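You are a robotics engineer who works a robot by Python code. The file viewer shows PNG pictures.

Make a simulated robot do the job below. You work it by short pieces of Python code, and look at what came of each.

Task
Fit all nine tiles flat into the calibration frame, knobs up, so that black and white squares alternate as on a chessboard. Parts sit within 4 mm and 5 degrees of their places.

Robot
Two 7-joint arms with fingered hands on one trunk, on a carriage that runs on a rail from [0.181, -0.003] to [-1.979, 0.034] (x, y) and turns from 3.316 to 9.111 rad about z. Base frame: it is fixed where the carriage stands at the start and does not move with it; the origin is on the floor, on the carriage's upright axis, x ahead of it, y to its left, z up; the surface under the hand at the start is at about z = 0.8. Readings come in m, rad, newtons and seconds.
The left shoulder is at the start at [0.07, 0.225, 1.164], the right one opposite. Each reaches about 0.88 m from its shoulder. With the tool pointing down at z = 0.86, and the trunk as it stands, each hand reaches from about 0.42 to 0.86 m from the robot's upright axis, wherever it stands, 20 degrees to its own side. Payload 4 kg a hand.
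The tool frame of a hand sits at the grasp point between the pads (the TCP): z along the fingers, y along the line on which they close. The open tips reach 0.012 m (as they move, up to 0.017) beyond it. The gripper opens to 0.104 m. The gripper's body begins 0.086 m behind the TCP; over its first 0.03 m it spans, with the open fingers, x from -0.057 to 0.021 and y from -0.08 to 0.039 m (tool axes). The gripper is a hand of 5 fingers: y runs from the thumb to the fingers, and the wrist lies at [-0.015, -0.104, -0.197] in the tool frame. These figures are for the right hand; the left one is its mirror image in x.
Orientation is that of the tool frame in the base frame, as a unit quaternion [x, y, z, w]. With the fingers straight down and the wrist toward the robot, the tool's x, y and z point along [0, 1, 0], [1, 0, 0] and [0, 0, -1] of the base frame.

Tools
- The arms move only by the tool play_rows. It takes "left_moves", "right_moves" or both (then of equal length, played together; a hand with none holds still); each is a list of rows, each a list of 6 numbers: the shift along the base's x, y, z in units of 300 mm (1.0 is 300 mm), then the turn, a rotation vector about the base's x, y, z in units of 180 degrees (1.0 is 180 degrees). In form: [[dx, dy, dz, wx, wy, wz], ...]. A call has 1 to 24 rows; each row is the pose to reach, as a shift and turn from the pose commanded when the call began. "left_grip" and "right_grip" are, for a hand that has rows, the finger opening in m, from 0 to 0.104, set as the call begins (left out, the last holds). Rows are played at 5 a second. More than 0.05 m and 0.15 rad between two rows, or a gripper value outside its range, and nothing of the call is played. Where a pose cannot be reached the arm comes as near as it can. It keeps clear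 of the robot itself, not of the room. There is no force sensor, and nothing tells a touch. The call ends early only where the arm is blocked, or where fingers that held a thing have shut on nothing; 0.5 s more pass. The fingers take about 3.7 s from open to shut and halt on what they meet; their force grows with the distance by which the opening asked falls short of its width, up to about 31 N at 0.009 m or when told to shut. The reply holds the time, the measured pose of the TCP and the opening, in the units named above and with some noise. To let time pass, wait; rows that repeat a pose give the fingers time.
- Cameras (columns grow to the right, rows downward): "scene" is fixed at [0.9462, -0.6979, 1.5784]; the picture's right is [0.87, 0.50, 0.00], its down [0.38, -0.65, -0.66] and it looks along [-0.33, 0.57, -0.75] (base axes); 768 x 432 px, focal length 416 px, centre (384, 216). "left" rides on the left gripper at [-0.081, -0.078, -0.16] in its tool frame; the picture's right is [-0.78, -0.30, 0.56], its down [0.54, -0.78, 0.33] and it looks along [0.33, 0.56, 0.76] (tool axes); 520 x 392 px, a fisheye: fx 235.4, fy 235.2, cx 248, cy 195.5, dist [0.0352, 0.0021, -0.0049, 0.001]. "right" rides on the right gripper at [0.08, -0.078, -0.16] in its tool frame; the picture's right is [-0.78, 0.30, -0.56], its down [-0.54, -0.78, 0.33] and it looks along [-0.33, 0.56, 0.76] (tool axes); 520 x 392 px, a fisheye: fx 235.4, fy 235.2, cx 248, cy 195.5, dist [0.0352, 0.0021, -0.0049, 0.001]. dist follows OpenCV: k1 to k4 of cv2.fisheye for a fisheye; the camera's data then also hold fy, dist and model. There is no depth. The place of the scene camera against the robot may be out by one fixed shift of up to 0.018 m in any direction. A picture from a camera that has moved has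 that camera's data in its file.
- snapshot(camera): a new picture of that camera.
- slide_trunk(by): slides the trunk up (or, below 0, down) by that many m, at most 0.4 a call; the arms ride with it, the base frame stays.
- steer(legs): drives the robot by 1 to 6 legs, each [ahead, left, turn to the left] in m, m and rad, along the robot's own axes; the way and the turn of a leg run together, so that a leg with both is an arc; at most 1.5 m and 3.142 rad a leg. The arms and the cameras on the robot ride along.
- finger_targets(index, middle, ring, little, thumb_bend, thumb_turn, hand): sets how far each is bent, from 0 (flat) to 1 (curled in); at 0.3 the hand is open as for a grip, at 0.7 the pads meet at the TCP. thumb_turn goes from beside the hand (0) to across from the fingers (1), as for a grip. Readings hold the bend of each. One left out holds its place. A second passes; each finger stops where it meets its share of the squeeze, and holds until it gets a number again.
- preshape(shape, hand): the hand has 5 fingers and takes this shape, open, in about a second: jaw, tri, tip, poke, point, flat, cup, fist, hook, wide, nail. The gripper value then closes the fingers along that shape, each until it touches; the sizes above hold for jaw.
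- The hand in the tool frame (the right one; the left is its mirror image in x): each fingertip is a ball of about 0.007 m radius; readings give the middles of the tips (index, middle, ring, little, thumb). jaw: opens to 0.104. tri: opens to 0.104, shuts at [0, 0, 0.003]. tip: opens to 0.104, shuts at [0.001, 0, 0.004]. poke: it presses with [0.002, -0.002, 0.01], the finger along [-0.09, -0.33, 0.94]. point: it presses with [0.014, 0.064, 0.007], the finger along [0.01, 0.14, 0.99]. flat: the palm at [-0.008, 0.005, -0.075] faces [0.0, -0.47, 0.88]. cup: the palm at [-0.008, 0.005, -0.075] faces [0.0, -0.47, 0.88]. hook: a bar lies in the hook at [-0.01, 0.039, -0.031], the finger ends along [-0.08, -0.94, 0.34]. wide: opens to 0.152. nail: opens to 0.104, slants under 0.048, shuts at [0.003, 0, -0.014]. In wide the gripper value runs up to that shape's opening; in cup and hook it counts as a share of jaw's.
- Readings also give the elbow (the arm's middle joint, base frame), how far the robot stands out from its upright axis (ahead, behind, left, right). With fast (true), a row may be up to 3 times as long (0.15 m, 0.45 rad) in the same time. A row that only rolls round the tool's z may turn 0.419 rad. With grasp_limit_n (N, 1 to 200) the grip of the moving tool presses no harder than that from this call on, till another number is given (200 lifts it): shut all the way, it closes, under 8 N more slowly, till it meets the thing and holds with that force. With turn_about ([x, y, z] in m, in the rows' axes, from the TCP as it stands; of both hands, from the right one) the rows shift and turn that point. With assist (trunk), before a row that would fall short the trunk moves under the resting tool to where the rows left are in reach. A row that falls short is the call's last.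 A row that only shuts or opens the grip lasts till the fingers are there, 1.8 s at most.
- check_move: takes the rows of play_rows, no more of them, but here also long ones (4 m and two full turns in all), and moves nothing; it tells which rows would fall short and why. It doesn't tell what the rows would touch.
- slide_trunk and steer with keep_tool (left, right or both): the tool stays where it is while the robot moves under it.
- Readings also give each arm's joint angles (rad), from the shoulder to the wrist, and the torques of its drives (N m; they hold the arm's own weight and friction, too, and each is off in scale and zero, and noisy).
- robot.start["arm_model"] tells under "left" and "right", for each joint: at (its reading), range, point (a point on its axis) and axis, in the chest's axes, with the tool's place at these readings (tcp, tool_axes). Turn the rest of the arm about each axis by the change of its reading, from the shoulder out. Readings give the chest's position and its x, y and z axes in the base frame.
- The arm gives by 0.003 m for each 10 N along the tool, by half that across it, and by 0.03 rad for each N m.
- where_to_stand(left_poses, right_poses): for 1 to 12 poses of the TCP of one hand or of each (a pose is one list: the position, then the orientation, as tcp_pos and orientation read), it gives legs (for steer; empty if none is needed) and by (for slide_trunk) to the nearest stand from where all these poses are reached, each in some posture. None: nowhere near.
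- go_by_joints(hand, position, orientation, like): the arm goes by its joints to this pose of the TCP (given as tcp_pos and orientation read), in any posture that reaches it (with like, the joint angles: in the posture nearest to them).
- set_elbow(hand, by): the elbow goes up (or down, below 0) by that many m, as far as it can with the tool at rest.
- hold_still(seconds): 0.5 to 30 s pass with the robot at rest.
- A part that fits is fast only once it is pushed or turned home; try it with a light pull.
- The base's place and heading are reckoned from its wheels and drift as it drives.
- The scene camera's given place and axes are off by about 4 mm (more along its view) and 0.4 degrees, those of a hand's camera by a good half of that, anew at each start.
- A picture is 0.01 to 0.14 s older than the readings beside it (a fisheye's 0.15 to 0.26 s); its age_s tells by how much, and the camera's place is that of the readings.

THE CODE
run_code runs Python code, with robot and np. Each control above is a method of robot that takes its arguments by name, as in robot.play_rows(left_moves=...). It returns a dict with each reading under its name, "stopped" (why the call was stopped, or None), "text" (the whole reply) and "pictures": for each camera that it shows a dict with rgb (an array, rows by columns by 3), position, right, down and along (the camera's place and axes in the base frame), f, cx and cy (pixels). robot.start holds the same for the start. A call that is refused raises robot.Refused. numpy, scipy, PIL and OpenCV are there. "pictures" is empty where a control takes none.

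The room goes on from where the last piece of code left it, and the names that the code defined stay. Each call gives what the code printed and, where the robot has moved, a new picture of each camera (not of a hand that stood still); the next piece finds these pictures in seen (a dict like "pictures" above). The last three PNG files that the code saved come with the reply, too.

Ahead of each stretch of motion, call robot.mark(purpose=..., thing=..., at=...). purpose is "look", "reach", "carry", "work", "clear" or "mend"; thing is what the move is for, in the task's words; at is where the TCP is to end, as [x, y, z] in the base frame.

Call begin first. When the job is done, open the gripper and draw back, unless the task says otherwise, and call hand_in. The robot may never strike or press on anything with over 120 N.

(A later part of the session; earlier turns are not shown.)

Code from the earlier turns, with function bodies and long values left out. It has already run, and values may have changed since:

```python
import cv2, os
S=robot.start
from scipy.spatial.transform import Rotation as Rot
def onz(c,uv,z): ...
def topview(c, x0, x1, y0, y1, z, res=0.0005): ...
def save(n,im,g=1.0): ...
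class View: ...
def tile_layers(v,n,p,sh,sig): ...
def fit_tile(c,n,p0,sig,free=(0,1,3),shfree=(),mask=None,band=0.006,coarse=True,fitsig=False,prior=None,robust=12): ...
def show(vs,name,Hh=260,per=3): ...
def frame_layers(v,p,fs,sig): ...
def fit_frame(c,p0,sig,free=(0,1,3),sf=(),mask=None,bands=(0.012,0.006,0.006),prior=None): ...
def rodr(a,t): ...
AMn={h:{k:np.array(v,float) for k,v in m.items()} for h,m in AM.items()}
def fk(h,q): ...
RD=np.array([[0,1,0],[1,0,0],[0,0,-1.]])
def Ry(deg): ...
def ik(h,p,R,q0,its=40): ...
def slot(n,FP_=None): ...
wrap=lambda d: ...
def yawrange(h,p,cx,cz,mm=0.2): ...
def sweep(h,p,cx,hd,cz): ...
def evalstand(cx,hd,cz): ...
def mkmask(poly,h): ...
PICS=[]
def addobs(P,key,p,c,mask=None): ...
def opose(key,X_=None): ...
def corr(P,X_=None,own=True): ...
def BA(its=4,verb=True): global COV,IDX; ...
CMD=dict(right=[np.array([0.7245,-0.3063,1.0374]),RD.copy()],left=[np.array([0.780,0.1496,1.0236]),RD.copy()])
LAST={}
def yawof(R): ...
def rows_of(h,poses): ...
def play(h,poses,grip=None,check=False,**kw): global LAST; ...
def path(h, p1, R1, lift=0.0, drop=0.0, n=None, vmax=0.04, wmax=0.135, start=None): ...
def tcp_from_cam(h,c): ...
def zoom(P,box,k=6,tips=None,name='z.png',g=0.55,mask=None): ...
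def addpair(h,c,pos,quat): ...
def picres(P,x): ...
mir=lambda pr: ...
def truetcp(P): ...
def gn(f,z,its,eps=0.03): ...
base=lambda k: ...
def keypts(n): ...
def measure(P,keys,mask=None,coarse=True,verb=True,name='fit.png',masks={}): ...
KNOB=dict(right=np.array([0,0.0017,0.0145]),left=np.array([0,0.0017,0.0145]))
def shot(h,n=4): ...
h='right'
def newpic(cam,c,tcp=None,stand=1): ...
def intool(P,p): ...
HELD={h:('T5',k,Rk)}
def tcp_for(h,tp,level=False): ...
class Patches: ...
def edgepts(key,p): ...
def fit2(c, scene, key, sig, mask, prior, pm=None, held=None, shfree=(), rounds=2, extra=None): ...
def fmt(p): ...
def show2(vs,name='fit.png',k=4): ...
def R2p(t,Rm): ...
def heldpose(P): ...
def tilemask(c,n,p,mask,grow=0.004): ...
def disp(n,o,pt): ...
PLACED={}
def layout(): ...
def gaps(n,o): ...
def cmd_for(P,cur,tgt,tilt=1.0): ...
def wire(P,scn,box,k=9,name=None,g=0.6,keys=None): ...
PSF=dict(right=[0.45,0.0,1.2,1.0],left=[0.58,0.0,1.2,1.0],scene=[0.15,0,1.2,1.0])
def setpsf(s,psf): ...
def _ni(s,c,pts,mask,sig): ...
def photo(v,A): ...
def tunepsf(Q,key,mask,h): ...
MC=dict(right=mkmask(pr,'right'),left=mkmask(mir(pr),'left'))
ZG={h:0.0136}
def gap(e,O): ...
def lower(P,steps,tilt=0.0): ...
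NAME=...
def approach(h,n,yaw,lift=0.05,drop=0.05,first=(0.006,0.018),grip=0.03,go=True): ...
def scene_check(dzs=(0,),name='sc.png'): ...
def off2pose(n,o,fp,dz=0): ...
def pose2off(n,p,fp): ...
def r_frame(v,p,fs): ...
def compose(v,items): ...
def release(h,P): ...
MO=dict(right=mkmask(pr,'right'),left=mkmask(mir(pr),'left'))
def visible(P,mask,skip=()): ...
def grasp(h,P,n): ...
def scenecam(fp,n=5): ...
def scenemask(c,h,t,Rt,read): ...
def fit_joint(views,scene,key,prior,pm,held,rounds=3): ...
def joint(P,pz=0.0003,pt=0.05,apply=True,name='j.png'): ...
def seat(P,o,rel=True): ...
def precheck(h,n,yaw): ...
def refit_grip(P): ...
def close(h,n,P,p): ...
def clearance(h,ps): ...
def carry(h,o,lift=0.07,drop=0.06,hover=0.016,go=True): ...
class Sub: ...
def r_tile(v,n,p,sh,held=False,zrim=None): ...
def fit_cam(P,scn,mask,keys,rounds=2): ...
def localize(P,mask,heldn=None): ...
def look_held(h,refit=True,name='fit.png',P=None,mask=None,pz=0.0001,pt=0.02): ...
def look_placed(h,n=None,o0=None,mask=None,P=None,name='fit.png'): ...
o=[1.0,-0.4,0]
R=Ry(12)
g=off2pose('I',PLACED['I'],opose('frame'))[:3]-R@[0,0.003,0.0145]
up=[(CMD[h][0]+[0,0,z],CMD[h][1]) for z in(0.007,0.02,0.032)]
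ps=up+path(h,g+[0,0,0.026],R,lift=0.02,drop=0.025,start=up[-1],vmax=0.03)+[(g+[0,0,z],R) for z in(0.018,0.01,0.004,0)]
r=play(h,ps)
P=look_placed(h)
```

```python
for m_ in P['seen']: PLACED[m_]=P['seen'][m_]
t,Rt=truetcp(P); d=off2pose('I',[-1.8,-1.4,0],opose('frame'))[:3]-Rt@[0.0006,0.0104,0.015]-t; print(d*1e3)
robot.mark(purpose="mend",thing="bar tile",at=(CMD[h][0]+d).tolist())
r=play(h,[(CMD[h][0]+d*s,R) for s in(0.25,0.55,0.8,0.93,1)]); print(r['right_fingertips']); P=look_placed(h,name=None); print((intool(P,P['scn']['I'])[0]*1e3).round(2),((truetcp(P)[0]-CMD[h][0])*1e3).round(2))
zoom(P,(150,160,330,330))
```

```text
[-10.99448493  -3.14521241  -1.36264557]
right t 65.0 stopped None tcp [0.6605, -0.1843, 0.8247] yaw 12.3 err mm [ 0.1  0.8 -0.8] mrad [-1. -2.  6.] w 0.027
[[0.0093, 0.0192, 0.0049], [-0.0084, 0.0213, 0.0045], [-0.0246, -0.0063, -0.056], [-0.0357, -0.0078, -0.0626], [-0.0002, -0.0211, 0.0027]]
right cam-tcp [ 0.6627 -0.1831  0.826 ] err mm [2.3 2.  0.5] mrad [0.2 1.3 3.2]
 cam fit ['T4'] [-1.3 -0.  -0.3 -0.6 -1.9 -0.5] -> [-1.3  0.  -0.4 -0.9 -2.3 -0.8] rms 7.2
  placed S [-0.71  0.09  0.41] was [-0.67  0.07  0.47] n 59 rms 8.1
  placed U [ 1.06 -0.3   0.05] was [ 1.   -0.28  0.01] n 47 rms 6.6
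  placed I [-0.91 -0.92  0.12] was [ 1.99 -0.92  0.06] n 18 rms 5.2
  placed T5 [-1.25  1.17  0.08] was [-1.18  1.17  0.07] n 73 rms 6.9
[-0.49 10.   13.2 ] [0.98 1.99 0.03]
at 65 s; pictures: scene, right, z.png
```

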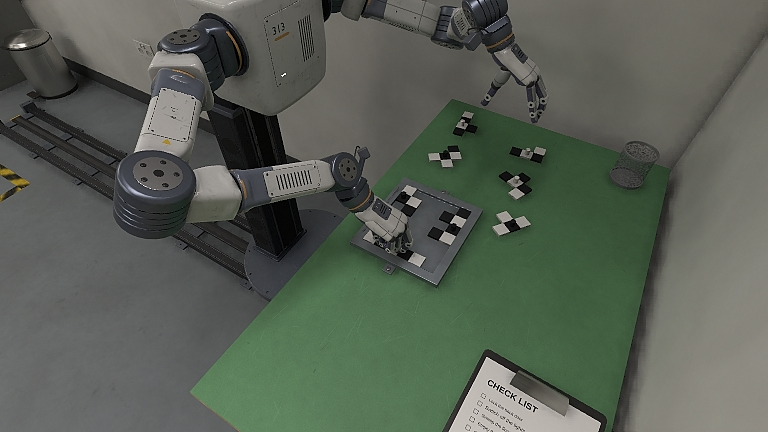

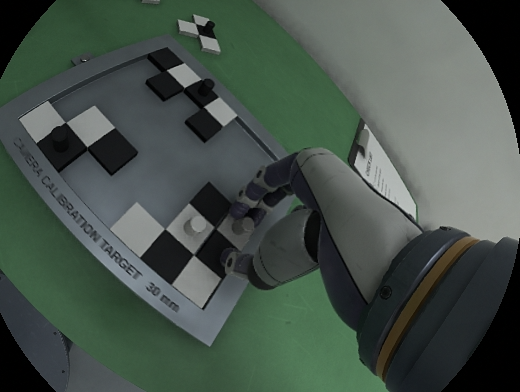

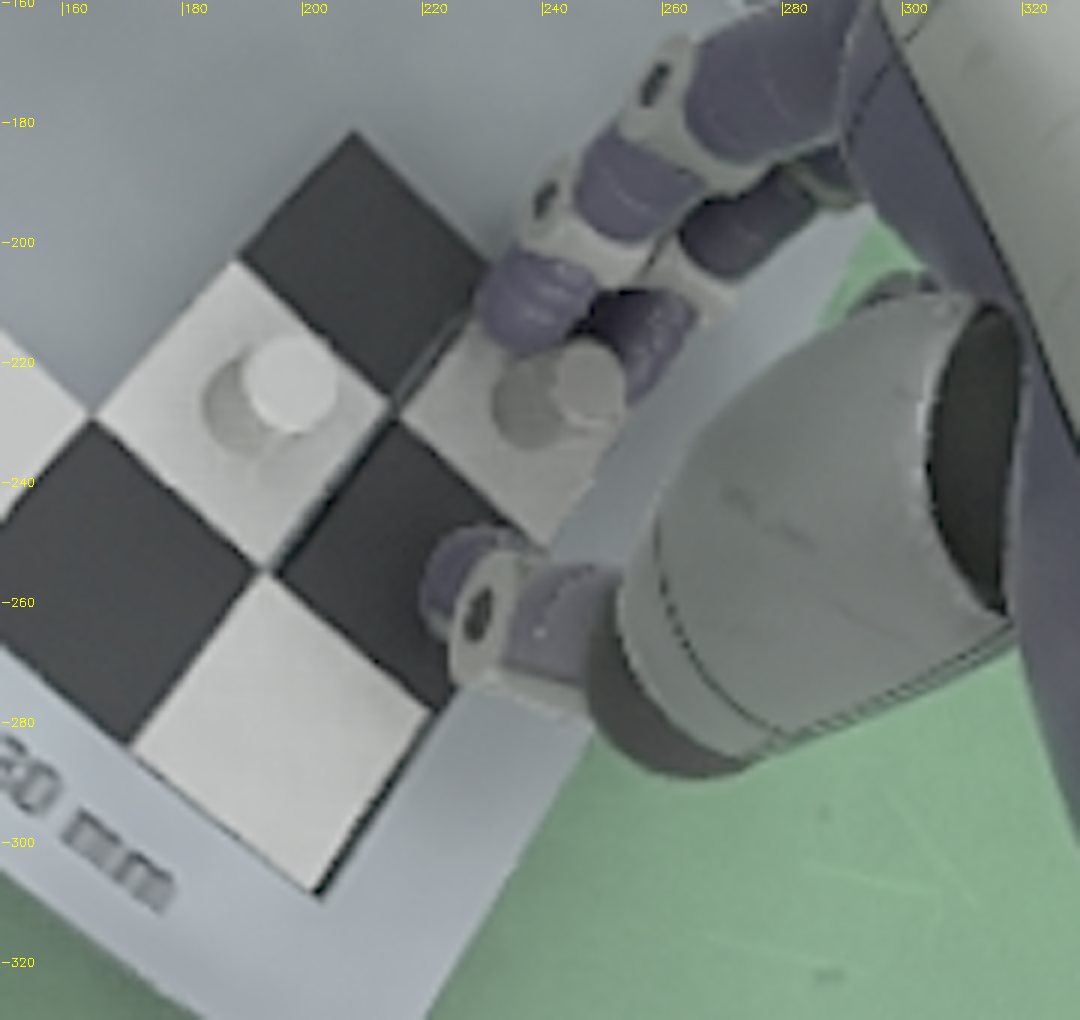

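```python
PLACED['I']=P['seen']['I']
p0,R0=CMD['right']; up=[(p0+R0@[0,y,0]+[0,0,z],R0) for y,z in[(0.004,0.002),(0.007,0.012),(0.008,0.028)]]
pr_=up+path('right',[0.61,-0.39,0.96],Ry(10),lift=0.07,start=up[-1],vmax=0.03)
h='left'; ok=[precheck(h,'F2',y) for y in(0,12,20)]
R=Ry(12); g=opose('F2')[:3]-R@KNOB[h]
pl_=path(h,g+[0,0,0.028],R,drop=0.07,n=len(pr_))
a=dict(left_moves=rows_of('left',pl_),right_moves=rows_of('right',pr_)); r=robot.check_move(**a); print(len(pr_),r['text'])
if r['text'].startswith('every') and ok[1]:
    robot.mark(purpose="reach",thing="knob of the "+NAME['F2'],at=g.tolist())
    robot.preshape(shape='tri',hand='left')
    LAST=robot.play_rows(**a,left_grip=0.03); CMD['left']=list(pl_[-1]); CMD['right']=list(pr_[-1]); print(LAST['text'])
    PRK=shot('right'); P=shot(h); m=measure(P,['F2']+visible(P,MO[h],['F2']),MO[h]); P['k']=intool(P,m['F2'])[0]; print(P['k'])
    zoom(P,(170,160,350,330),tips=[LAST['left_fingertips'][i] for i in(0,1,4)],mask=MO[h])
```

```text
F2 0 -126 every row is in reach
F2 12 -114 every row is in reach
F2 20 -106 every row is in reach
14 every row is in reach
left fingertips at the last pose, as now bent (base frame): [[0.692, 0.183, 0.846], [0.689, 0.199, 0.845], [0.687, 0.216, 0.849], [0.68, 0.23, 0.868], [0.576, 0.164, 0.847]]
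right fingertips at the last pose, as now bent (base frame): [[0.628, -0.378, 0.956], [0.632, -0.396, 0.956], [0.607, -0.416, 1.016], [0.608, -0.427, 1.022], [0.589, -0.394, 0.957]]
time_s: 69.3
left_tcp_pos: [0.6332, 0.1756, 0.8495]
left_orientation: [0.629, 0.777, -0.001, 0.0]
left_width: 0.0294
left_shape: tri
left_bend: [0.59, 0.59, 0.95, 0.96, 0.59, 1.0]
left_fingertips: [[-0.0077, 0.0218, 0.0041], [0.0085, 0.0223, 0.0042], [0.0255, -0.0074, -0.0559], [0.0367, -0.0075, -0.0621], [0.0, -0.023, 0.0029]]
left_joint angles: [0.634, 0.806, -0.962, 2.293, 0.372, -1.696, 1.292]
left_joint torques: [10.66, 4.64, 5.4, 4.67, -0.76, 0.19, -0.12]
left_elbow: [0.4018, 0.4567, 0.9701]
right_tcp_pos: [0.6095, -0.3909, 0.9615]
right_orientation: [0.643, 0.766, 0.0, -0.001]
right_width: 0.0258
right_shape: tri
right_bend: [0.6, 0.6, 0.95, 0.96, 0.6, 1.0]
right_fingertips: [[0.0091, 0.0204, 0.0045], [-0.0075, 0.0199, 0.0034], [-0.0246, -0.0063, -0.056], [-0.0357, -0.0078, -0.0626], [-0.001, -0.0206, 0.0024]]
right_joint angles: [1.892, 1.71, -1.883, 2.234, -1.854, 1.002, -2.717]
right_joint torques: [3.7, -3.26, 6.31, 0.19, -0.29, -0.77, -0.03]
right_elbow: [0.2232, -0.5686, 1.1466]
left joints allow a turn about the tool's z of: [4.363, -0.349]
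right joints allow a turn about the tool's z of: [5.934, -0.175]
trunk travel left (down, up): [-0.659, 0.281]
robot x, y, heading: [0.1785, -0.0035, 0.005]
stands out: [0.513, 2.38, 0.535, 0.632]
chest position: [0.1789, -0.0033, 1.1641]
chest axes: [[1.0, 0.0, 0.0], [0.0, 1.0, 0.0], [0.0, 0.0, 1.0]]
right cam-tcp [ 0.611  -0.3895  0.9613] err mm [1.  0.5 1.3] mrad [-0.8  0.5  0.3]
left cam-tcp [0.6338 0.1773 0.8487] err mm [-0.1  0.8  0.3] mrad [ 0.4  1.9 -0.3]
  left F2 d mm [-1.3  0.6  0.6] deg [-0.05  0.    0.  ] rms 4.1
  left F1 d mm [-2.7 -0.2  0.9] deg [0.11 0.   0.  ] rms 4.4
  left T4 d mm [-3.9  0.9  1.6] deg [-0.03  0.    0.  ] rms 4.5
[ 0.0000983  -0.00018888  0.04155865]
at 69 s; pictures: scene, right, left, fit.png, z.png
```

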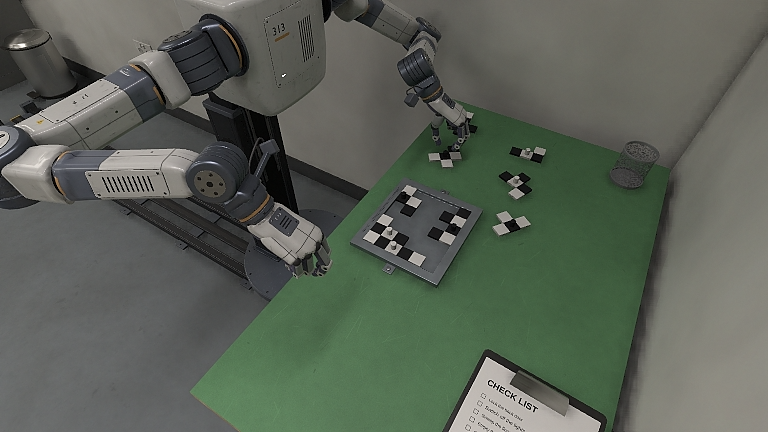

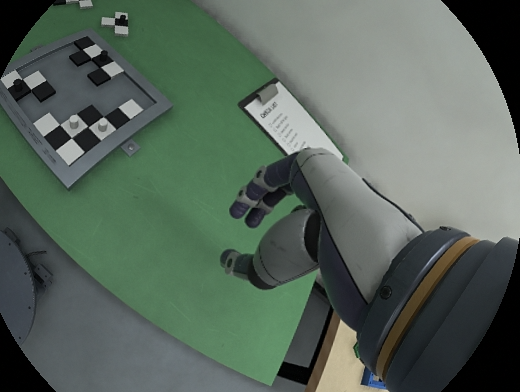

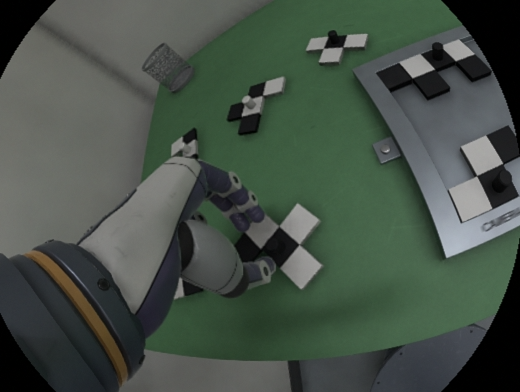

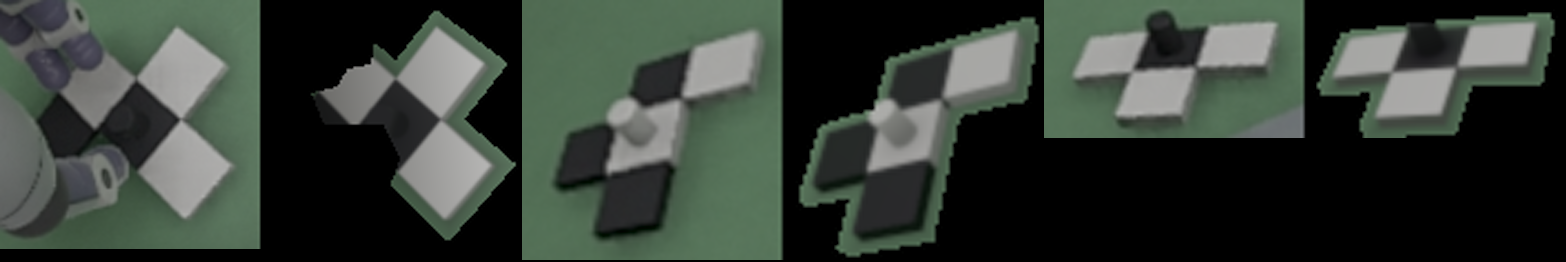

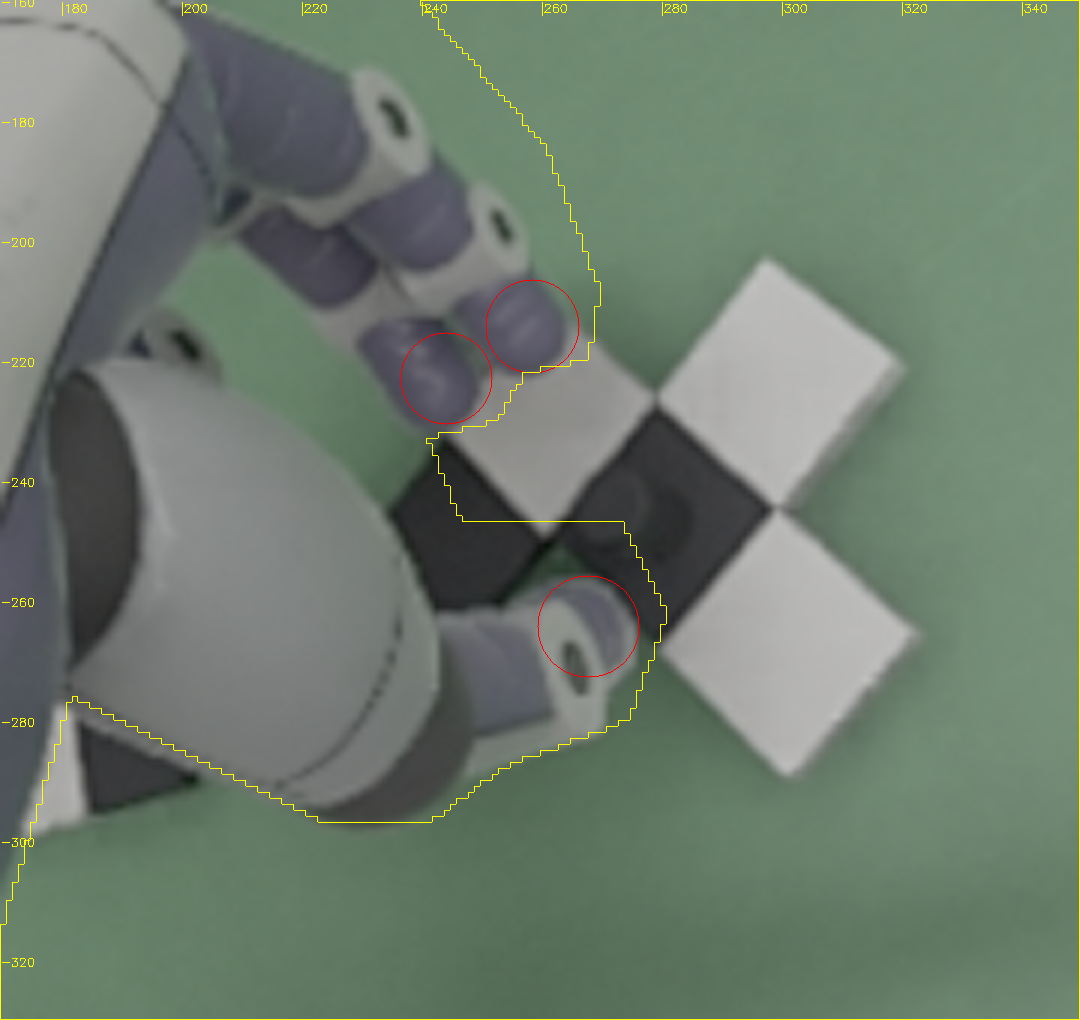

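```python
def shiftmask(m,du,dv):
    U,V=np.meshgrid(np.arange(520),np.arange(392)); ok=(np.hypot(U-248,V-195.5)<=268); ok[:2]=0;ok[-2:]=0;ok[:,:2]=0;ok[:,-2:]=0
    hand=(~m)&ok; h2=np.roll(np.roll(hand,dv,0),du,1); h2[:20]=0; h2[:,400:]=0
    return ok&~h2
MO['left']=shiftmask(MO['left'],-1,6); MC['left']=shiftmask(MC['left'],-1,6)
for M_ in(MO,MC):
    a=M_['left'].astype(np.uint8); cv2.fillPoly(a,[np.array([(185,270),(180,305),(150,350),(135,392),(0,392),(0,270)],np.int32)],0); M_['left']=a>0
P['tips']=(np.array([LAST['left_fingertips'][i] for i in(0,1,4)]),np.array([[256.2,214.2],[241.8,223.8],[266.7,265.2]]))
fm=MO[h]
for m_,o in PLACED.items(): fm=tilemask(corr(P),m_,off2pose(m_,o,opose('frame')),fm,0.005)
measure(P,['frame'],fm,name=None); BA()
PSF['left']=[0.55,0.1,1.5,1.05]; v=tunepsf(P,'F2',MO[h],h)
Q=look_placed('right',P=PRK,name=None); scene_check()
zoom(P,(100,140,350,392),k=4,mask=MO[h])
```

```text
left frame d mm [-0.6 -0.2 -1. ] deg [ 0.05 -0.39 -0.39] rms 3.2
scene [-0.4 -1.5 16.4  3.4 -0.4 -5.3] +- [1.5 1.1 0.9 0.9 1.5 1.4]
left [-2.9 -1.3 -0.3 -0.6  2.1 -1.3] +- [0.6 0.6 1.  2.  1.9 2. ]
right [ 2.5  3.5 -0.1 -2.9  3.6  0.8] +- [0.5 0.5 0.7 1.2 1.  1.4]
stand0 [-0.4  1.  -0.5] +- [1.1 1.5 1.8]
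zt [806.2] +- [0.7]
zf [4.9] +- [0.2]
frame [688.8 -91.2 -18.1] +- [0.5 0.5 1.6]
rms [0.0, 0.0, 0.15, 0.22, 0.16, 0.18, 0.22, 0.12, 0.0, 0.19]
mm [ 0.05  0.06 -0.21] deg [0.02 0.   0.  ] {'g': 0.29, 't': 5.62, 'r': 6.76, 'H': 15.43} 4.130154628323408
[0.70767541 0.20743327 1.8        1.28419381] 3.61251992758423
mm [ 0.05 -0.02 -0.17] deg [-0.02  0.    0.  ] {'g': 0.34, 't': 5.96, 'r': 6.74, 'H': 15.72} 4.091785416838823
[0.69005543 0.18413276 1.79999995 1.4049455 ] 3.501578220518523
mm [ 0.04 -0.06 -0.11] deg [-0.02  0.    0.  ] {'g': 0.37, 't': 5.96, 'r': 6.78, 'H': 15.75} 4.263986913317359
 cam fit ['T4'] [-1.3 -1.   0.8  0.1  2.3  0.6] -> [-1.4 -1.   1.5 -1.   3.7  0.7] rms 7.2
  placed S [-0.7   0.19  0.39] was [-0.67  0.07  0.47] n 22 rms 7.8
  placed U [ 1.17 -0.49  0.08] was [ 1.   -0.28  0.01] n 27 rms 7.1
  placed I [-1.16 -0.37  0.65] was [-0.91 -0.92  0.12] n 29 rms 8.5
  placed T5 [-1.02  0.94 -0.  ] was [-1.18  1.17  0.07] n 37 rms 8.0
scene frame mm [0.07 0.27 0.  ] deg [-0.14  0.    0.  ] 11.8
   T5 [-0.83  0.93 -0.11  0.  ] was [-1.18  1.17  0.07] 18.5
   I [-1.29 -0.43  0.79  0.  ] was [-0.91 -0.92  0.12] 15.5
   U [ 0.84 -0.33  0.02  0.  ] was [ 1.   -0.28  0.01] 10.7
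   S [-0.75 -0.24  0.13  0.  ] was [-0.67  0.07  0.47] 13.0
at 69 s; pictures: sc.png, z.png
```

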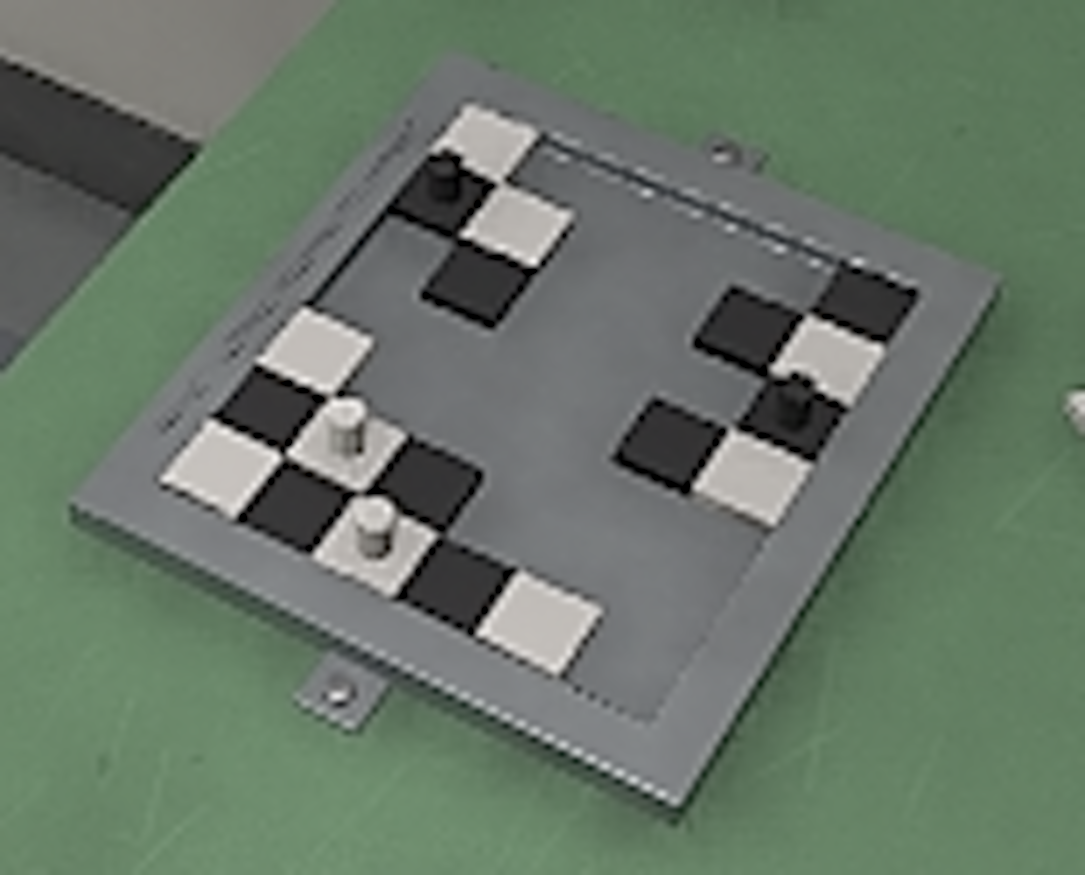

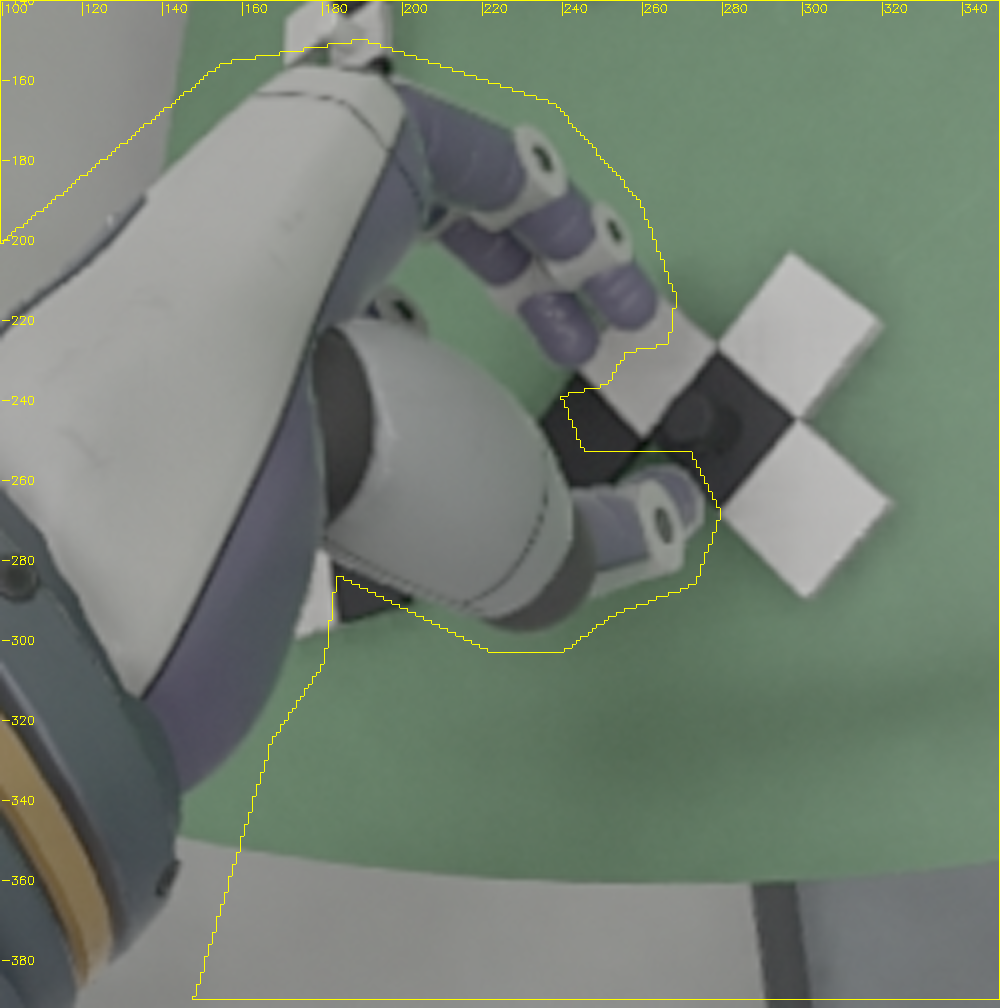

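```python
PLACED['I']=np.array([-1.25,-0.35,0.7]); PLACED['T5']=np.array([-1.1,1.1,0.05]); PLACED['S']=np.array([-0.7,0.07,0.38])
cs=corr(PICS[0]); im=cs['rgb']
save('a.png',cv2.resize(im[150:215,300:385],None,fx=10,fy=10,interpolation=cv2.INTER_CUBIC),0.6)
g=im.mean(-1)
for u in(335,345,355):
    col=g[160:210,u]; d=np.diff(col); top=160+d.argmin()+.5; bot=160+d.argmin()+1+d[d.argmin()+1:d.argmin()+18].argmax()+.5; print(u,top,bot,onz(cs,[u,bot],0).round(3),onz(cs,[u,top],0.1).round(3),onz(cs,[u,top],0.08).round(3))
tv=topview(corr(PICS[1]),0.2,0.5,0.4,0.7,0.0,0.002).mean(-1).mean(0); print([(round(0.7-i*0.002,3),int(a)) for i,a in enumerate(tv) if 45<i<90])
r=robot.check_move(left_moves=rows_of('left',[(CMD['left'][0]+[0,0.15,0],Ry(30))])); print(r)
```

```text
335 175.5 189.5 [-0.075  0.544 -0.   ] [-0.069  0.549  0.1  ] [-0.082  0.566  0.08 ]
345 179.5 194.5 [-0.008  0.54   0.   ] [-0.008  0.55   0.1  ] [-0.021  0.567  0.08 ]
355 184.5 198.5 [0.053 0.542 0.   ] [0.056 0.545 0.1  ] [0.044 0.562 0.08 ]
[(0.608, 91), (0.606, 91), (0.604, 91), (0.602, 91), (0.6, 91), (0.598, 91), (0.596, 92), (0.594, 92), (0.592, 91), (0.59, 88), (0.588, 80), (0.586, 69), (0.584, 56), (0.582, 44), (0.58, 36), (0.578, 31), (0.576, 29), (0.574, 28), (0.572, 28), (0.57, 28), (0.568, 29), (0.566, 29), (0.564, 29), (0.562, 29), (0.56, 29), (0.558, 29), (0.556, 29), (0.554, 28), (0.552, 28), (0.55, 28), (0.548, 28), (0.546, 27), (0.544, 27), (0.542, 27), (0.54, 29), (0.538, 33), (0.536, 37), (0.534, 41), (0.532, 45), (0.53, 47), (0.528, 48), (0.526, 48), (0.524, 48), (0.522, 49)]
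{'stopped': None, 'text': 'every row is in reach\nleft fingertips at the last pose, as now bent (base frame): [[0.657, 0.33, 0.845], [0.649, 0.344, 0.845], [0.615, 0.344, 0.905], [0.608, 0.354, 0.911], [0.614, 0.315, 0.846]]', 'every row is in reach': '', 'left fingertips at the last pose, as now bent (base frame)': [[0.657, 0.33, 0.845], [0.649, 0.344, 0.845], [0.615, 0.344, 0.905], [0.608, 0.354, 0.911], [0.614, 0.315, 0.846]], 'pictures': {}}
at 69 s; pictures: scene, a.png
```

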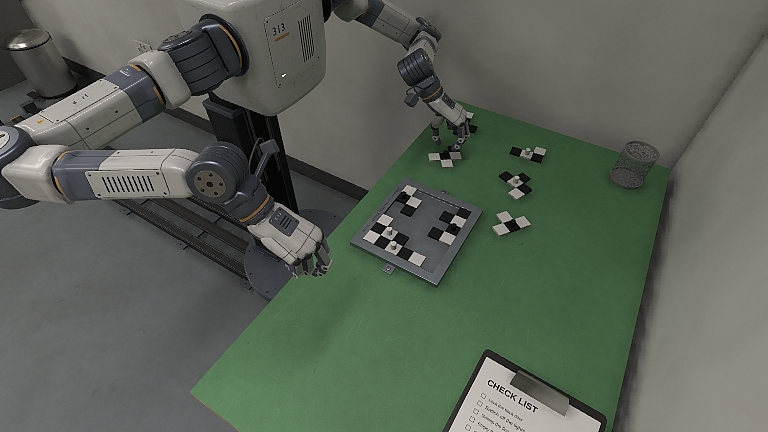

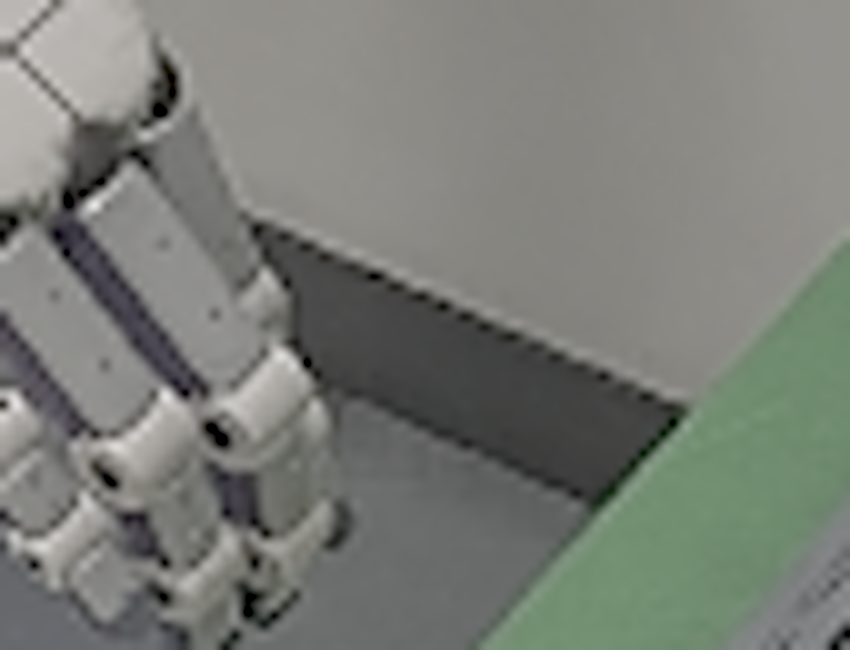

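```python
CH=np.array([0.1788,-0.0033,1.1645])
st=[]
for Q in PICS:
    if 'read' in Q and Q['cam']=='right':
        rd=Q['read']; print(np.round(Q['cmd'][0],3),round(yawof(Q['cmd'][1])),rd['time_s'],rd['right_elbow'],rd['right_joint angles'],rd['stands out'][3])
def family(h,p,R,q0,ch=CH,hd=0):
    Rz=rodr([0,0,1],hd); pc=Rz.T@(np.array(p)-ch); Rc=Rz.T@R; q,e,_,_=ik(h,pc,Rc,q0); out=[]; lo,hi=AMn[h]['range'].T
    for s in(-1,1):
        qq=q.copy(); prev=None; L=[]
        for i in range(40):
            for _ in range(3):
                pp,RR,J,ps=fk(h,qq); qq=qq+np.linalg.pinv(J)@np.r_[pc-pp,Rot.from_matrix(Rc@RR.T).as_rotvec()]
            mg=np.minimum(qq-lo,hi-qq)
            if mg.min()<0: break
            L.append((Rz@ps[3]+ch,qq.copy(),mg.min(),mg.argmin()+1)); nv=np.linalg.svd(J)[2][-1]; nv=nv*(s*np.sign(nv[2]) if prev is None else np.sign(nv@prev)); prev=nv; qq=qq+0.2*nv
        out=L[::-1] if s<0 else out+L[1:]
    return out
ql=LAST['left_joint angles']
for n,ys in[('F2',[12]),('Y',[-20,10,40,60]),('L',[-85]),('F1',[40])]:
    for y in ys:
        print(n,y,[(float(e[1].round(2)),float(e[2].round(2)),float(m.round(2)),int(j)) for e,q,m,j in family('left',opose(n)[:3]+[0,0,0.014],Ry(y),ql)])
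```

```text
781, 1.0036] [0.737, 0.869, -0.775, 1.55, -2.669, 1.381, -1.955] 0.554
[ 0.644 -0.15   0.845] -30 14.8 [0.5093, -0.4256, 1.0792] [1.26, 0.681, -1.653, 2.178, -2.506, 1.784, -1.127] 0.489
[ 0.643 -0.15   0.832] -28 16.0 [0.5156, -0.4281, 1.0829] [1.293, 0.677, -1.752, 2.175, -2.55, 1.728, -1.1] 0.491
[ 0.641 -0.15   0.824] -28 17.0 [0.5151, -0.4242, 1.0822] [1.281, 0.67, -1.761, 2.169, -2.566, 1.726, -1.089] 0.489
[ 0.641 -0.152  0.825] -28 17.6 [0.5109, -0.425, 1.082] [1.281, 0.674, -1.761, 2.171, -2.566, 1.724, -1.091] 0.49
[ 0.641 -0.152  0.825] -28 19.0 [0.5138, -0.4246, 1.0823] [1.283, 0.675, -1.761, 2.171, -2.562, 1.723, -1.093] 0.491
[ 0.659 -0.375  0.849] -42 21.8 [0.3665, -0.5471, 1.1315] [1.321, 1.267, -1.689, 2.135, -2.485, 1.403, -1.361] 0.613
[ 0.661 -0.375  0.818] -42 23.3 [0.3747, -0.5406, 1.1224] [1.265, 1.236, -1.71, 2.08, -2.543, 1.351, -1.325] 0.609
[ 0.661 -0.375  0.818] -42 25.0 [0.3747, -0.5406, 1.1224] [1.265, 1.234, -1.71, 2.08, -2.543, 1.351, -1.325] 0.609
[ 0.672 -0.179  0.841] -8 27.9 [0.4742, -0.4768, 1.1051] [1.332, 0.883, -1.733, 2.169, -2.56, 1.36, -1.524] 0.543
[ 0.672 -0.178  0.831] -8 29.0 [0.4713, -0.4738, 1.1006] [1.314, 0.876, -1.742, 2.152, -2.581, 1.344, -1.518] 0.542
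[ 0.669 -0.179  0.825] -8 30.4 [0.4703, -0.4777, 1.0995] [1.3, 0.878, -1.747, 2.154, -2.601, 1.34, -1.508] 0.542
[ 0.669 -0.179  0.825] -8 31.8 [0.4734, -0.4789, 1.0977] [1.3, 0.88, -1.749, 2.154, -2.601, 1.34, -1.51] 0.543
[ 0.927 -0.06   0.848] 15 35.0 [0.5761, -0.2942, 1.1045] [1.396, 0.244, -1.627, 0.935, -2.009, 0.827, -2.536] 0.358
[ 0.927 -0.06   0.82 ] 15 36.4 [0.5748, -0.2804, 1.0869] [1.353, 0.222, -1.639, 0.885, -2.026, 0.778, -2.538] 0.35
[ 0.927 -0.06   0.82 ] 15 38.3 [0.5748, -0.2804, 1.0869] [1.353, 0.222, -1.639, 0.887, -2.026, 0.778, -2.538] 0.351
[ 0.764 -0.062  0.843] -75 42.0 [0.584, -0.2451, 1.1216] [1.456, 0.11, -1.778, 1.276, -2.0, 1.847, -0.651] 0.314
[ 0.763 -0.062  0.828] -77 43.1 [0.586, -0.2326, 1.1111] [1.428, 0.075, -1.796, 1.211, -2.005, 1.848, -0.646] 0.303
[ 0.765 -0.063  0.825] -77 44.2 [0.5836, -0.233, 1.1118] [1.424, 0.072, -1.799, 1.199, -2.009, 1.84, -0.651] 0.303
[ 0.765 -0.063  0.825] -77 45.8 [0.5819, -0.2366, 1.1101] [1.426, 0.073, -1.799, 1.201, -2.009, 1.84, -0.653] 0.303
[ 0.887 -0.191  0.849] -70 48.3 [0.5845, -0.277, 1.133] [1.489, 0.199, -1.847, 0.89, -2.053, 1.543, -1.136] 0.35
[ 0.887 -0.191  0.821] -70 49.8 [0.5819, -0.2667, 1.1129] [1.442, 0.173, -1.859, 0.822, -2.066, 1.492, -1.141] 0.341
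[ 0.887 -0.191  0.821] -70 51.5 [0.5827, -0.2672, 1.1127] [1.442, 0.173, -1.861, 0.822, -2.066, 1.494, -1.141] 0.342
[ 0.614 -0.031  0.842] 61 56.2 [0.5365, -0.4135, 1.1819] [1.676, 0.625, -2.114, 2.094, -2.22, 0.559, -2.396] 0.486
[ 0.615 -0.03   0.83 ] 58 57.5 [0.5351, -0.4124, 1.1652] [1.604, 0.623, -2.07, 2.103, -2.347, 0.651, -2.278] 0.484
[ 0.613 -0.03   0.826] 58 58.4 [0.537, -0.4124, 1.1602] [1.597, 0.625, -2.073, 2.103, -2.354, 0.642, -2.286] 0.485
[ 0.613 -0.03   0.826] 58 60.0 [0.537, -0.4124, 1.1602] [1.597, 0.625, -2.073, 2.103, -2.354, 0.642, -2.286] 0.485
[ 0.671 -0.182  0.827] 12 63.6 [0.4614, -0.4932, 1.1488] [1.546, 0.942, -2.03, 2.136, -2.548, 0.946, -1.749] 0.563
[ 0.66  -0.185  0.826] 12 65.0 [0.4582, -0.499, 1.1507] [1.536, 0.962, -2.032, 2.169, -2.574, 0.96, -1.735] 0.566
[ 0.61 -0.39  0.96] 10 69.3 [0.2232, -0.5686, 1.1466] [1.892, 1.71, -1.883, 2.234, -1.854, 1.002, -2.717] 0.632
F2 12 [(0.4, 1.24, 0.06, 3), (0.42, 1.21, 0.17, 3), (0.44, 1.19, 0.26, 4), (0.45, 1.16, 0.26, 4), (0.46, 1.14, 0.26, 4), (0.47, 1.11, 0.26, 4), (0.47, 1.09, 0.26, 4), (0.48, 1.07, 0.26, 4), (0.48, 1.05, 0.26, 4), (0.47, 1.03, 0.26, 4), (0.47, 1.0, 0.26, 4), (0.46, 0.98, 0.26, 4), (0.45, 0.96, 0.26, 4), (0.44, 0.94, 0.26, 4), (0.42, 0.91, 0.26, 4), (0.4, 0.89, 0.26, 4), (0.37, 0.87, 0.26, 4), (0.34, 0.85, 0.26, 4), (0.31, 0.84, 0.26, 4), (0.28, 0.83, 0.26, 4), (0.24, 0.83, 0.26, 4), (0.2, 0.83, 0.26, 4), (0.16, 0.83, 0.22, 2), (0.12, 0.84, 0.1, 2)]
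Y -20 [(0.56, 1.17, 0.08, 3), (0.56, 1.16, 0.22, 3), (0.56, 1.16, 0.37, 3), (0.56, 1.15, 0.38, 4), (0.56, 1.15, 0.38, 4), (0.56, 1.15, 0.38, 4), (0.56, 1.14, 0.38, 4), (0.56, 1.14, 0.38, 4), (0.56, 1.14, 0.38, 4), (0.56, 1.13, 0.38, 4), (0.56, 1.13, 0.38, 4), (0.56, 1.13, 0.38, 4), (0.56, 1.12, 0.38, 4), (0.56, 1.11, 0.38, 4), (0.56, 1.1, 0.38, 4), (0.55, 1.09, 0.38, 4), (0.55, 1.06, 0.38, 4), (0.54, 1.03, 0.38, 4), (0.52, 1.0, 0.38, 4), (0.5, 0.97, 0.38, 4), (0.47, 0.93, 0.38, 4), (0.44, 0.91, 0.38, 4), (0.41, 0.88, 0.38, 4), (0.38, 0.86, 0.38, 4), (0.34, 0.85, 0.38, 4), (0.3, 0.84, 0.33, 6), (0.27, 0.83, 0.26, 6), (0.24, 0.83, 0.2, 6), (0.21, 0.83, 0.15, 6), (0.18, 0.84, 0.12, 6), (0.15, 0.85, 0.09, 6), (0.13, 0.87, 0.07, 6), (0.11, 0.89, 0.03, 2)]
Y 10 [(0.55, 1.18, 0.12, 3), (0.55, 1.17, 0.27, 4), (0.55, 1.16, 0.27, 4), (0.55, 1.15, 0.27, 4), (0.55, 1.14, 0.27, 4), (0.55, 1.13, 0.27, 4), (0.55, 1.13, 0.27, 4), (0.55, 1.12, 0.27, 4), (0.55, 1.12, 0.27, 4), (0.55, 1.11, 0.27, 4), (0.55, 1.1, 0.27, 4), (0.55, 1.09, 0.27, 4), (0.55, 1.08, 0.27, 4), (0.55, 1.06, 0.27, 4), (0.54, 1.04, 0.27, 4), (0.53, 1.02, 0.27, 4), (0.51, 0.99, 0.27, 4), (0.49, 0.96, 0.27, 4), (0.47, 0.93, 0.27, 4), (0.44, 0.9, 0.27, 4), (0.4, 0.88, 0.27, 4), (0.37, 0.86, 0.27, 4), (0.33, 0.84, 0.27, 4), (0.29, 0.83, 0.27, 4), (0.25, 0.83, 0.27, 4), (0.22, 0.83, 0.27, 4), (0.18, 0.83, 0.25, 2), (0.15, 0.84, 0.15, 2), (0.12, 0.85, 0.05, 2)]
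Y 40 [(0.51, 1.21, 0.0, 3), (0.52, 1.19, 0.14, 3), (0.53, 1.17, 0.27, 4), (0.53, 1.16, 0.27, 4), (0.53, 1.14, 0.27, 4), (0.54, 1.13, 0.27, 4), (0.54, 1.12, 0.27, 4), (0.54, 1.1, 0.27, 4), (0.54, 1.09, 0.27, 4), (0.54, 1.08, 0.27, 4), (0.53, 1.07, 0.27, 4), (0.53, 1.05, 0.27, 4), (0.53, 1.03, 0.27, 4), (0.52, 1.01, 0.27, 4), (0.51, 0.99, 0.27, 4), (0.5, 0.97, 0.27, 4), (0.48, 0.94, 0.27, 4), (0.45, 0.92, 0.27, 4), (0.43, 0.89, 0.25, 6), (0.4, 0.87, 0.24, 6), (0.36, 0.85, 0.24, 6), (0.32, 0.84, 0.25, 6), (0.29, 0.83, 0.27, 4), (0.25, 0.83, 0.27, 4), (0.21, 0.83, 0.27, 4), (0.17, 0.83, 0.24, 2), (0.13, 0.84, 0.12, 2), (0.1, 0.85, 0.01, 2)]
Y 60 [(0.48, 1.22, 0.06, 3), (0.5, 1.2, 0.19, 3), (0.5, 1.17, 0.33, 3), (0.51, 1.16, 0.33, 4), (0.52, 1.14, 0.33, 4), (0.52, 1.12, 0.33, 4), (0.52, 1.1, 0.31, 6), (0.52, 1.09, 0.27, 6), (0.52, 1.07, 0.24, 6), (0.52, 1.06, 0.21, 6), (0.51, 1.04, 0.18, 6), (0.51, 1.02, 0.14, 6), (0.5, 1.0, 0.11, 6), (0.49, 0.98, 0.08, 6), (0.48, 0.96, 0.06, 6), (0.46, 0.93, 0.03, 6), (0.44, 0.91, 0.02, 6), (0.42, 0.89, 0.01, 6), (0.39, 0.87, 0.02, 6), (0.36, 0.86, 0.03, 6), (0.33, 0.84, 0.06, 6), (0.29, 0.83, 0.09, 6), (0.26, 0.83, 0.14, 6), (0.22, 0.83, 0.2, 6), (0.18, 0.83, 0.27, 6), (0.14, 0.84, 0.16, 2), (0.11, 0.85, 0.05, 2)]
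L -85 [(0.4, 1.14, 0.12, 5), (0.4, 1.13, 0.25, 5), (0.41, 1.12, 0.37, 5), (0.41, 1.11, 0.5, 5), (0.41, 1.1, 0.62, 5), (0.41, 1.09, 0.68, 4), (0.41, 1.07, 0.66, 6), (0.4, 1.06, 0.62, 6), (0.4, 1.05, 0.57, 6), (0.39, 1.04, 0.53, 6), (0.39, 1.03, 0.48, 6), (0.38, 1.02, 0.43, 6), (0.37, 1.01, 0.39, 6), (0.36, 1.01, 0.34, 6), (0.34, 1.0, 0.3, 6), (0.33, 1.0, 0.26, 6), (0.32, 1.0, 0.22, 6), (0.31, 0.99, 0.19, 6), (0.29, 1.0, 0.16, 6), (0.28, 1.0, 0.15, 6), (0.27, 1.0, 0.13, 6), (0.26, 1.01, 0.13, 6), (0.25, 1.02, 0.13, 6), (0.24, 1.03, 0.14, 6), (0.24, 1.04, 0.15, 6), (0.23, 1.05, 0.17, 6), (0.23, 1.06, 0.2, 6), (0.23, 1.07, 0.23, 6), (0.23, 1.09, 0.27, 6), (0.23, 1.1, 0.31, 6), (0.23, 1.11, 0.36, 6), (0.23, 1.12, 0.39, 2), (0.24, 1.14, 0.41, 2), (0.25, 1.15, 0.3, 3), (0.26, 1.16, 0.16, 3), (0.27, 1.16, 0.03, 3)]
F1 40 [(0.28, 1.24, 0.04, 3), (0.3, 1.22, 0.16, 3), (0.32, 1.2, 0.29, 3), (0.33, 1.18, 0.42, 3), (0.35, 1.15, 0.55, 3), (0.35, 1.13, 0.67, 6), (0.36, 1.11, 0.61, 6), (0.36, 1.08, 0.55, 6), (0.36, 1.06, 0.5, 6), (0.36, 1.04, 0.45, 6), (0.35, 1.02, 0.42, 6), (0.34, 0.99, 0.38, 6), (0.33, 0.97, 0.36, 6), (0.31, 0.96, 0.34, 6), (0.3, 0.94, 0.33, 6), (0.28, 0.93, 0.33, 6), (0.25, 0.91, 0.35, 6), (0.23, 0.91, 0.37, 6), (0.2, 0.9, 0.36, 2), (0.18, 0.9, 0.27, 2), (0.15, 0.9, 0.19, 2), (0.12, 0.91, 0.1, 2), (0.09, 0.92, 0.01, 2)]
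at 69 s; pictures: none, as the robot has not moved
```

```python
def simik(h,q0,poses,start,par,ch=CH,hd=0,sub=3):
    W,kl,thr,kr,qr=par; lo,hi=AMn[h]['range'].T; q=np.array(q0,float); Rz=rodr([0,0,1],hd); pp=[start]+list(poses); el=[]; qs=[]
    for (a,Ra),(b,Rb) in zip(pp[:-1],pp[1:]):
        rv=Rot.from_matrix(Rb@Ra.T).as_rotvec()
        for s in np.arange(1,sub+1)/sub:
            pc=Rz.T@(a+(b-a)*s-ch); Rc=Rz.T@Rot.from_rotvec(rv*s).as_matrix()@Ra
            for it in range(2):
                p_,R_,J,ps=fk(h,q); M=Rc@R_.T; e=np.r_[pc-p_,0.5*np.array([M[2,1]-M[1,2],M[0,2]-M[2,0],M[1,0]-M[0,1]])]; Jp=(W[:,None]*J.T)@np.linalg.inv((J*W)@J.T+1e-6*np.eye(6))
                g=(kl*(np.maximum(0,thr-(q-lo))-np.maximum(0,thr-(hi-q)))+kr*(qr[h]-q))*(it==0)
                q=q+Jp@e+g-Jp@(J@g)
        el.append(Rz@fk(h,q)[3][3]+ch); qs.append(q.copy())
    return np.array(qs),np.array(el)
seq=[(np.array([0.7245,-0.3063,1.0374]),RD,S['right_joint angles'])]+[(Q['cmd'][0],Q['cmd'][1],Q['read']['right_joint angles']) for Q in PICS if 'read' in Q and Q['cam']=='right']
seq.insert(1,(PICS[5]['cmd'][0],PICS[5]['cmd'][1],[0.883,0.822,-0.761,1.335,-2.616,1.344,-2.124]))
DATA=[('left',S['left_joint angles'],pl_,(np.array([0.780,0.1496,1.0236]),RD),ql)]
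for a,b in zip(seq[:-1],seq[1:]):
    d=np.linalg.norm(a[0]-b[0])
    if d>0.008: big=d>0.08; DATA.append(('right',a[2],path('right',b[0],b[1],lift=0.07*big*(a[0][2]<0.9),drop=0.06*big*(b[0][2]<0.9),start=a[:2],vmax=0.03),a[:2],b[2]))
mid={k:AMn[k]['range'].mean(1) for k in AMn}
for hh_,q0,ps_,st_,q1 in DATA:
    q=simik(hh_,q0,ps_,st_,(np.ones(7),0,0,0,mid))[0][-1]; print(hh_,len(ps_),(np.array(q1)-q).round(2),'q1',np.round(q1,2))
```

```text
left 14 [-0.   -0.    0.01 -0.    0.   -0.   -0.  ] q1 [ 0.63  0.81 -0.96  2.29  0.37 -1.7   1.29]
right 11 [-0.01  0.   -0.   -0.   -0.   -0.01  0.  ] q1 [ 0.88  0.82 -0.76  1.34 -2.62  1.34 -2.12]
right 4 [ 0.01  0.01 -0.    0.    0.01 -0.    0.  ] q1 [ 0.78  0.86 -0.78  1.48 -2.65  1.36 -2.  ]
right 3 [-0.    0.01 -0.    0.    0.   -0.01  0.01] q1 [ 0.78  0.89 -0.78  1.57 -2.64  1.42 -1.96]
right 3 [-0.01 -0.01  0.02 -0.   -0.01 -0.   -0.01] q1 [ 0.74  0.87 -0.78  1.55 -2.67  1.38 -1.96]
right 14 [ 0.56  0.1  -0.61  0.    0.38 -0.21  0.47] q1 [ 1.26  0.68 -1.65  2.18 -2.51  1.78 -1.13]
right 3 [ 0.05 -0.   -0.06  0.    0.03 -0.03  0.03] q1 [ 1.29  0.68 -1.75  2.17 -2.55  1.73 -1.1 ]
right 11 [-0.03  0.    0.03  0.   -0.    0.   -0.01] q1 [ 1.32  1.27 -1.69  2.13 -2.48  1.4  -1.36]
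right 4 [-0.    0.    0.01 -0.01  0.   -0.01 -0.01] q1 [ 1.26  1.24 -1.71  2.08 -2.54  1.35 -1.32]
right 11 [ 0.02  0.   -0.02  0.   -0.   -0.01  0.01] q1 [ 1.33  0.88 -1.73  2.17 -2.56  1.36 -1.52]
right 3 [-0.  0.  0.  0. -0. -0. -0.] q1 [ 1.31  0.88 -1.74  2.15 -2.58  1.34 -1.52]
right 13 [ 0.    0.   -0.01 -0.    0.01 -0.   -0.01] q1 [ 1.4   0.24 -1.63  0.94 -2.01  0.83 -2.54]
right 3 [ 0.  0. -0. -0.  0. -0. -0.] q1 [ 1.35  0.22 -1.64  0.88 -2.03  0.78 -2.54]
right 15 [ 0.13 -0.01 -0.19  0.01  0.2  -0.11  0.07] q1 [ 1.46  0.11 -1.78  1.28 -2.    1.85 -0.65]
right 3 [ 0. -0. -0.  0.  0.  0. -0.] q1 [ 1.43  0.08 -1.8   1.21 -2.    1.85 -0.65]
right 10 [ 0.01 -0.   -0.03  0.01  0.02 -0.01  0.01] q1 [ 1.49  0.2  -1.85  0.89 -2.05  1.54 -1.14]
right 3 [ 0.  0.  0. -0.  0. -0.  0.] q1 [ 1.44  0.17 -1.86  0.82 -2.07  1.49 -1.14]
right 20 [-0.02  0.01  0.02  0.    0.01  0.01 -0.03] q1 [ 1.68  0.62 -2.11  2.09 -2.22  0.56 -2.4 ]
right 3 [ 0.  0.  0.  0.  0.  0. -0.] q1 [ 1.6   0.62 -2.07  2.1  -2.35  0.65 -2.28]
right 10 [ 0.01  0.   -0.01 -0.   -0.   -0.01 -0.  ] q1 [ 1.55  0.94 -2.03  2.14 -2.55  0.95 -1.75]
right 3 [-0. -0.  0. -0.  0. -0. -0.] q1 [ 1.54  0.96 -2.03  2.17 -2.57  0.96 -1.74]
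right 11 [-0.04 -0.    0.05 -0.    0.01 -0.   -0.  ] q1 [ 1.89  1.71 -1.88  2.23 -1.85  1.   -2.72]
at 69 s; pictures: none, as the robot has not moved
```

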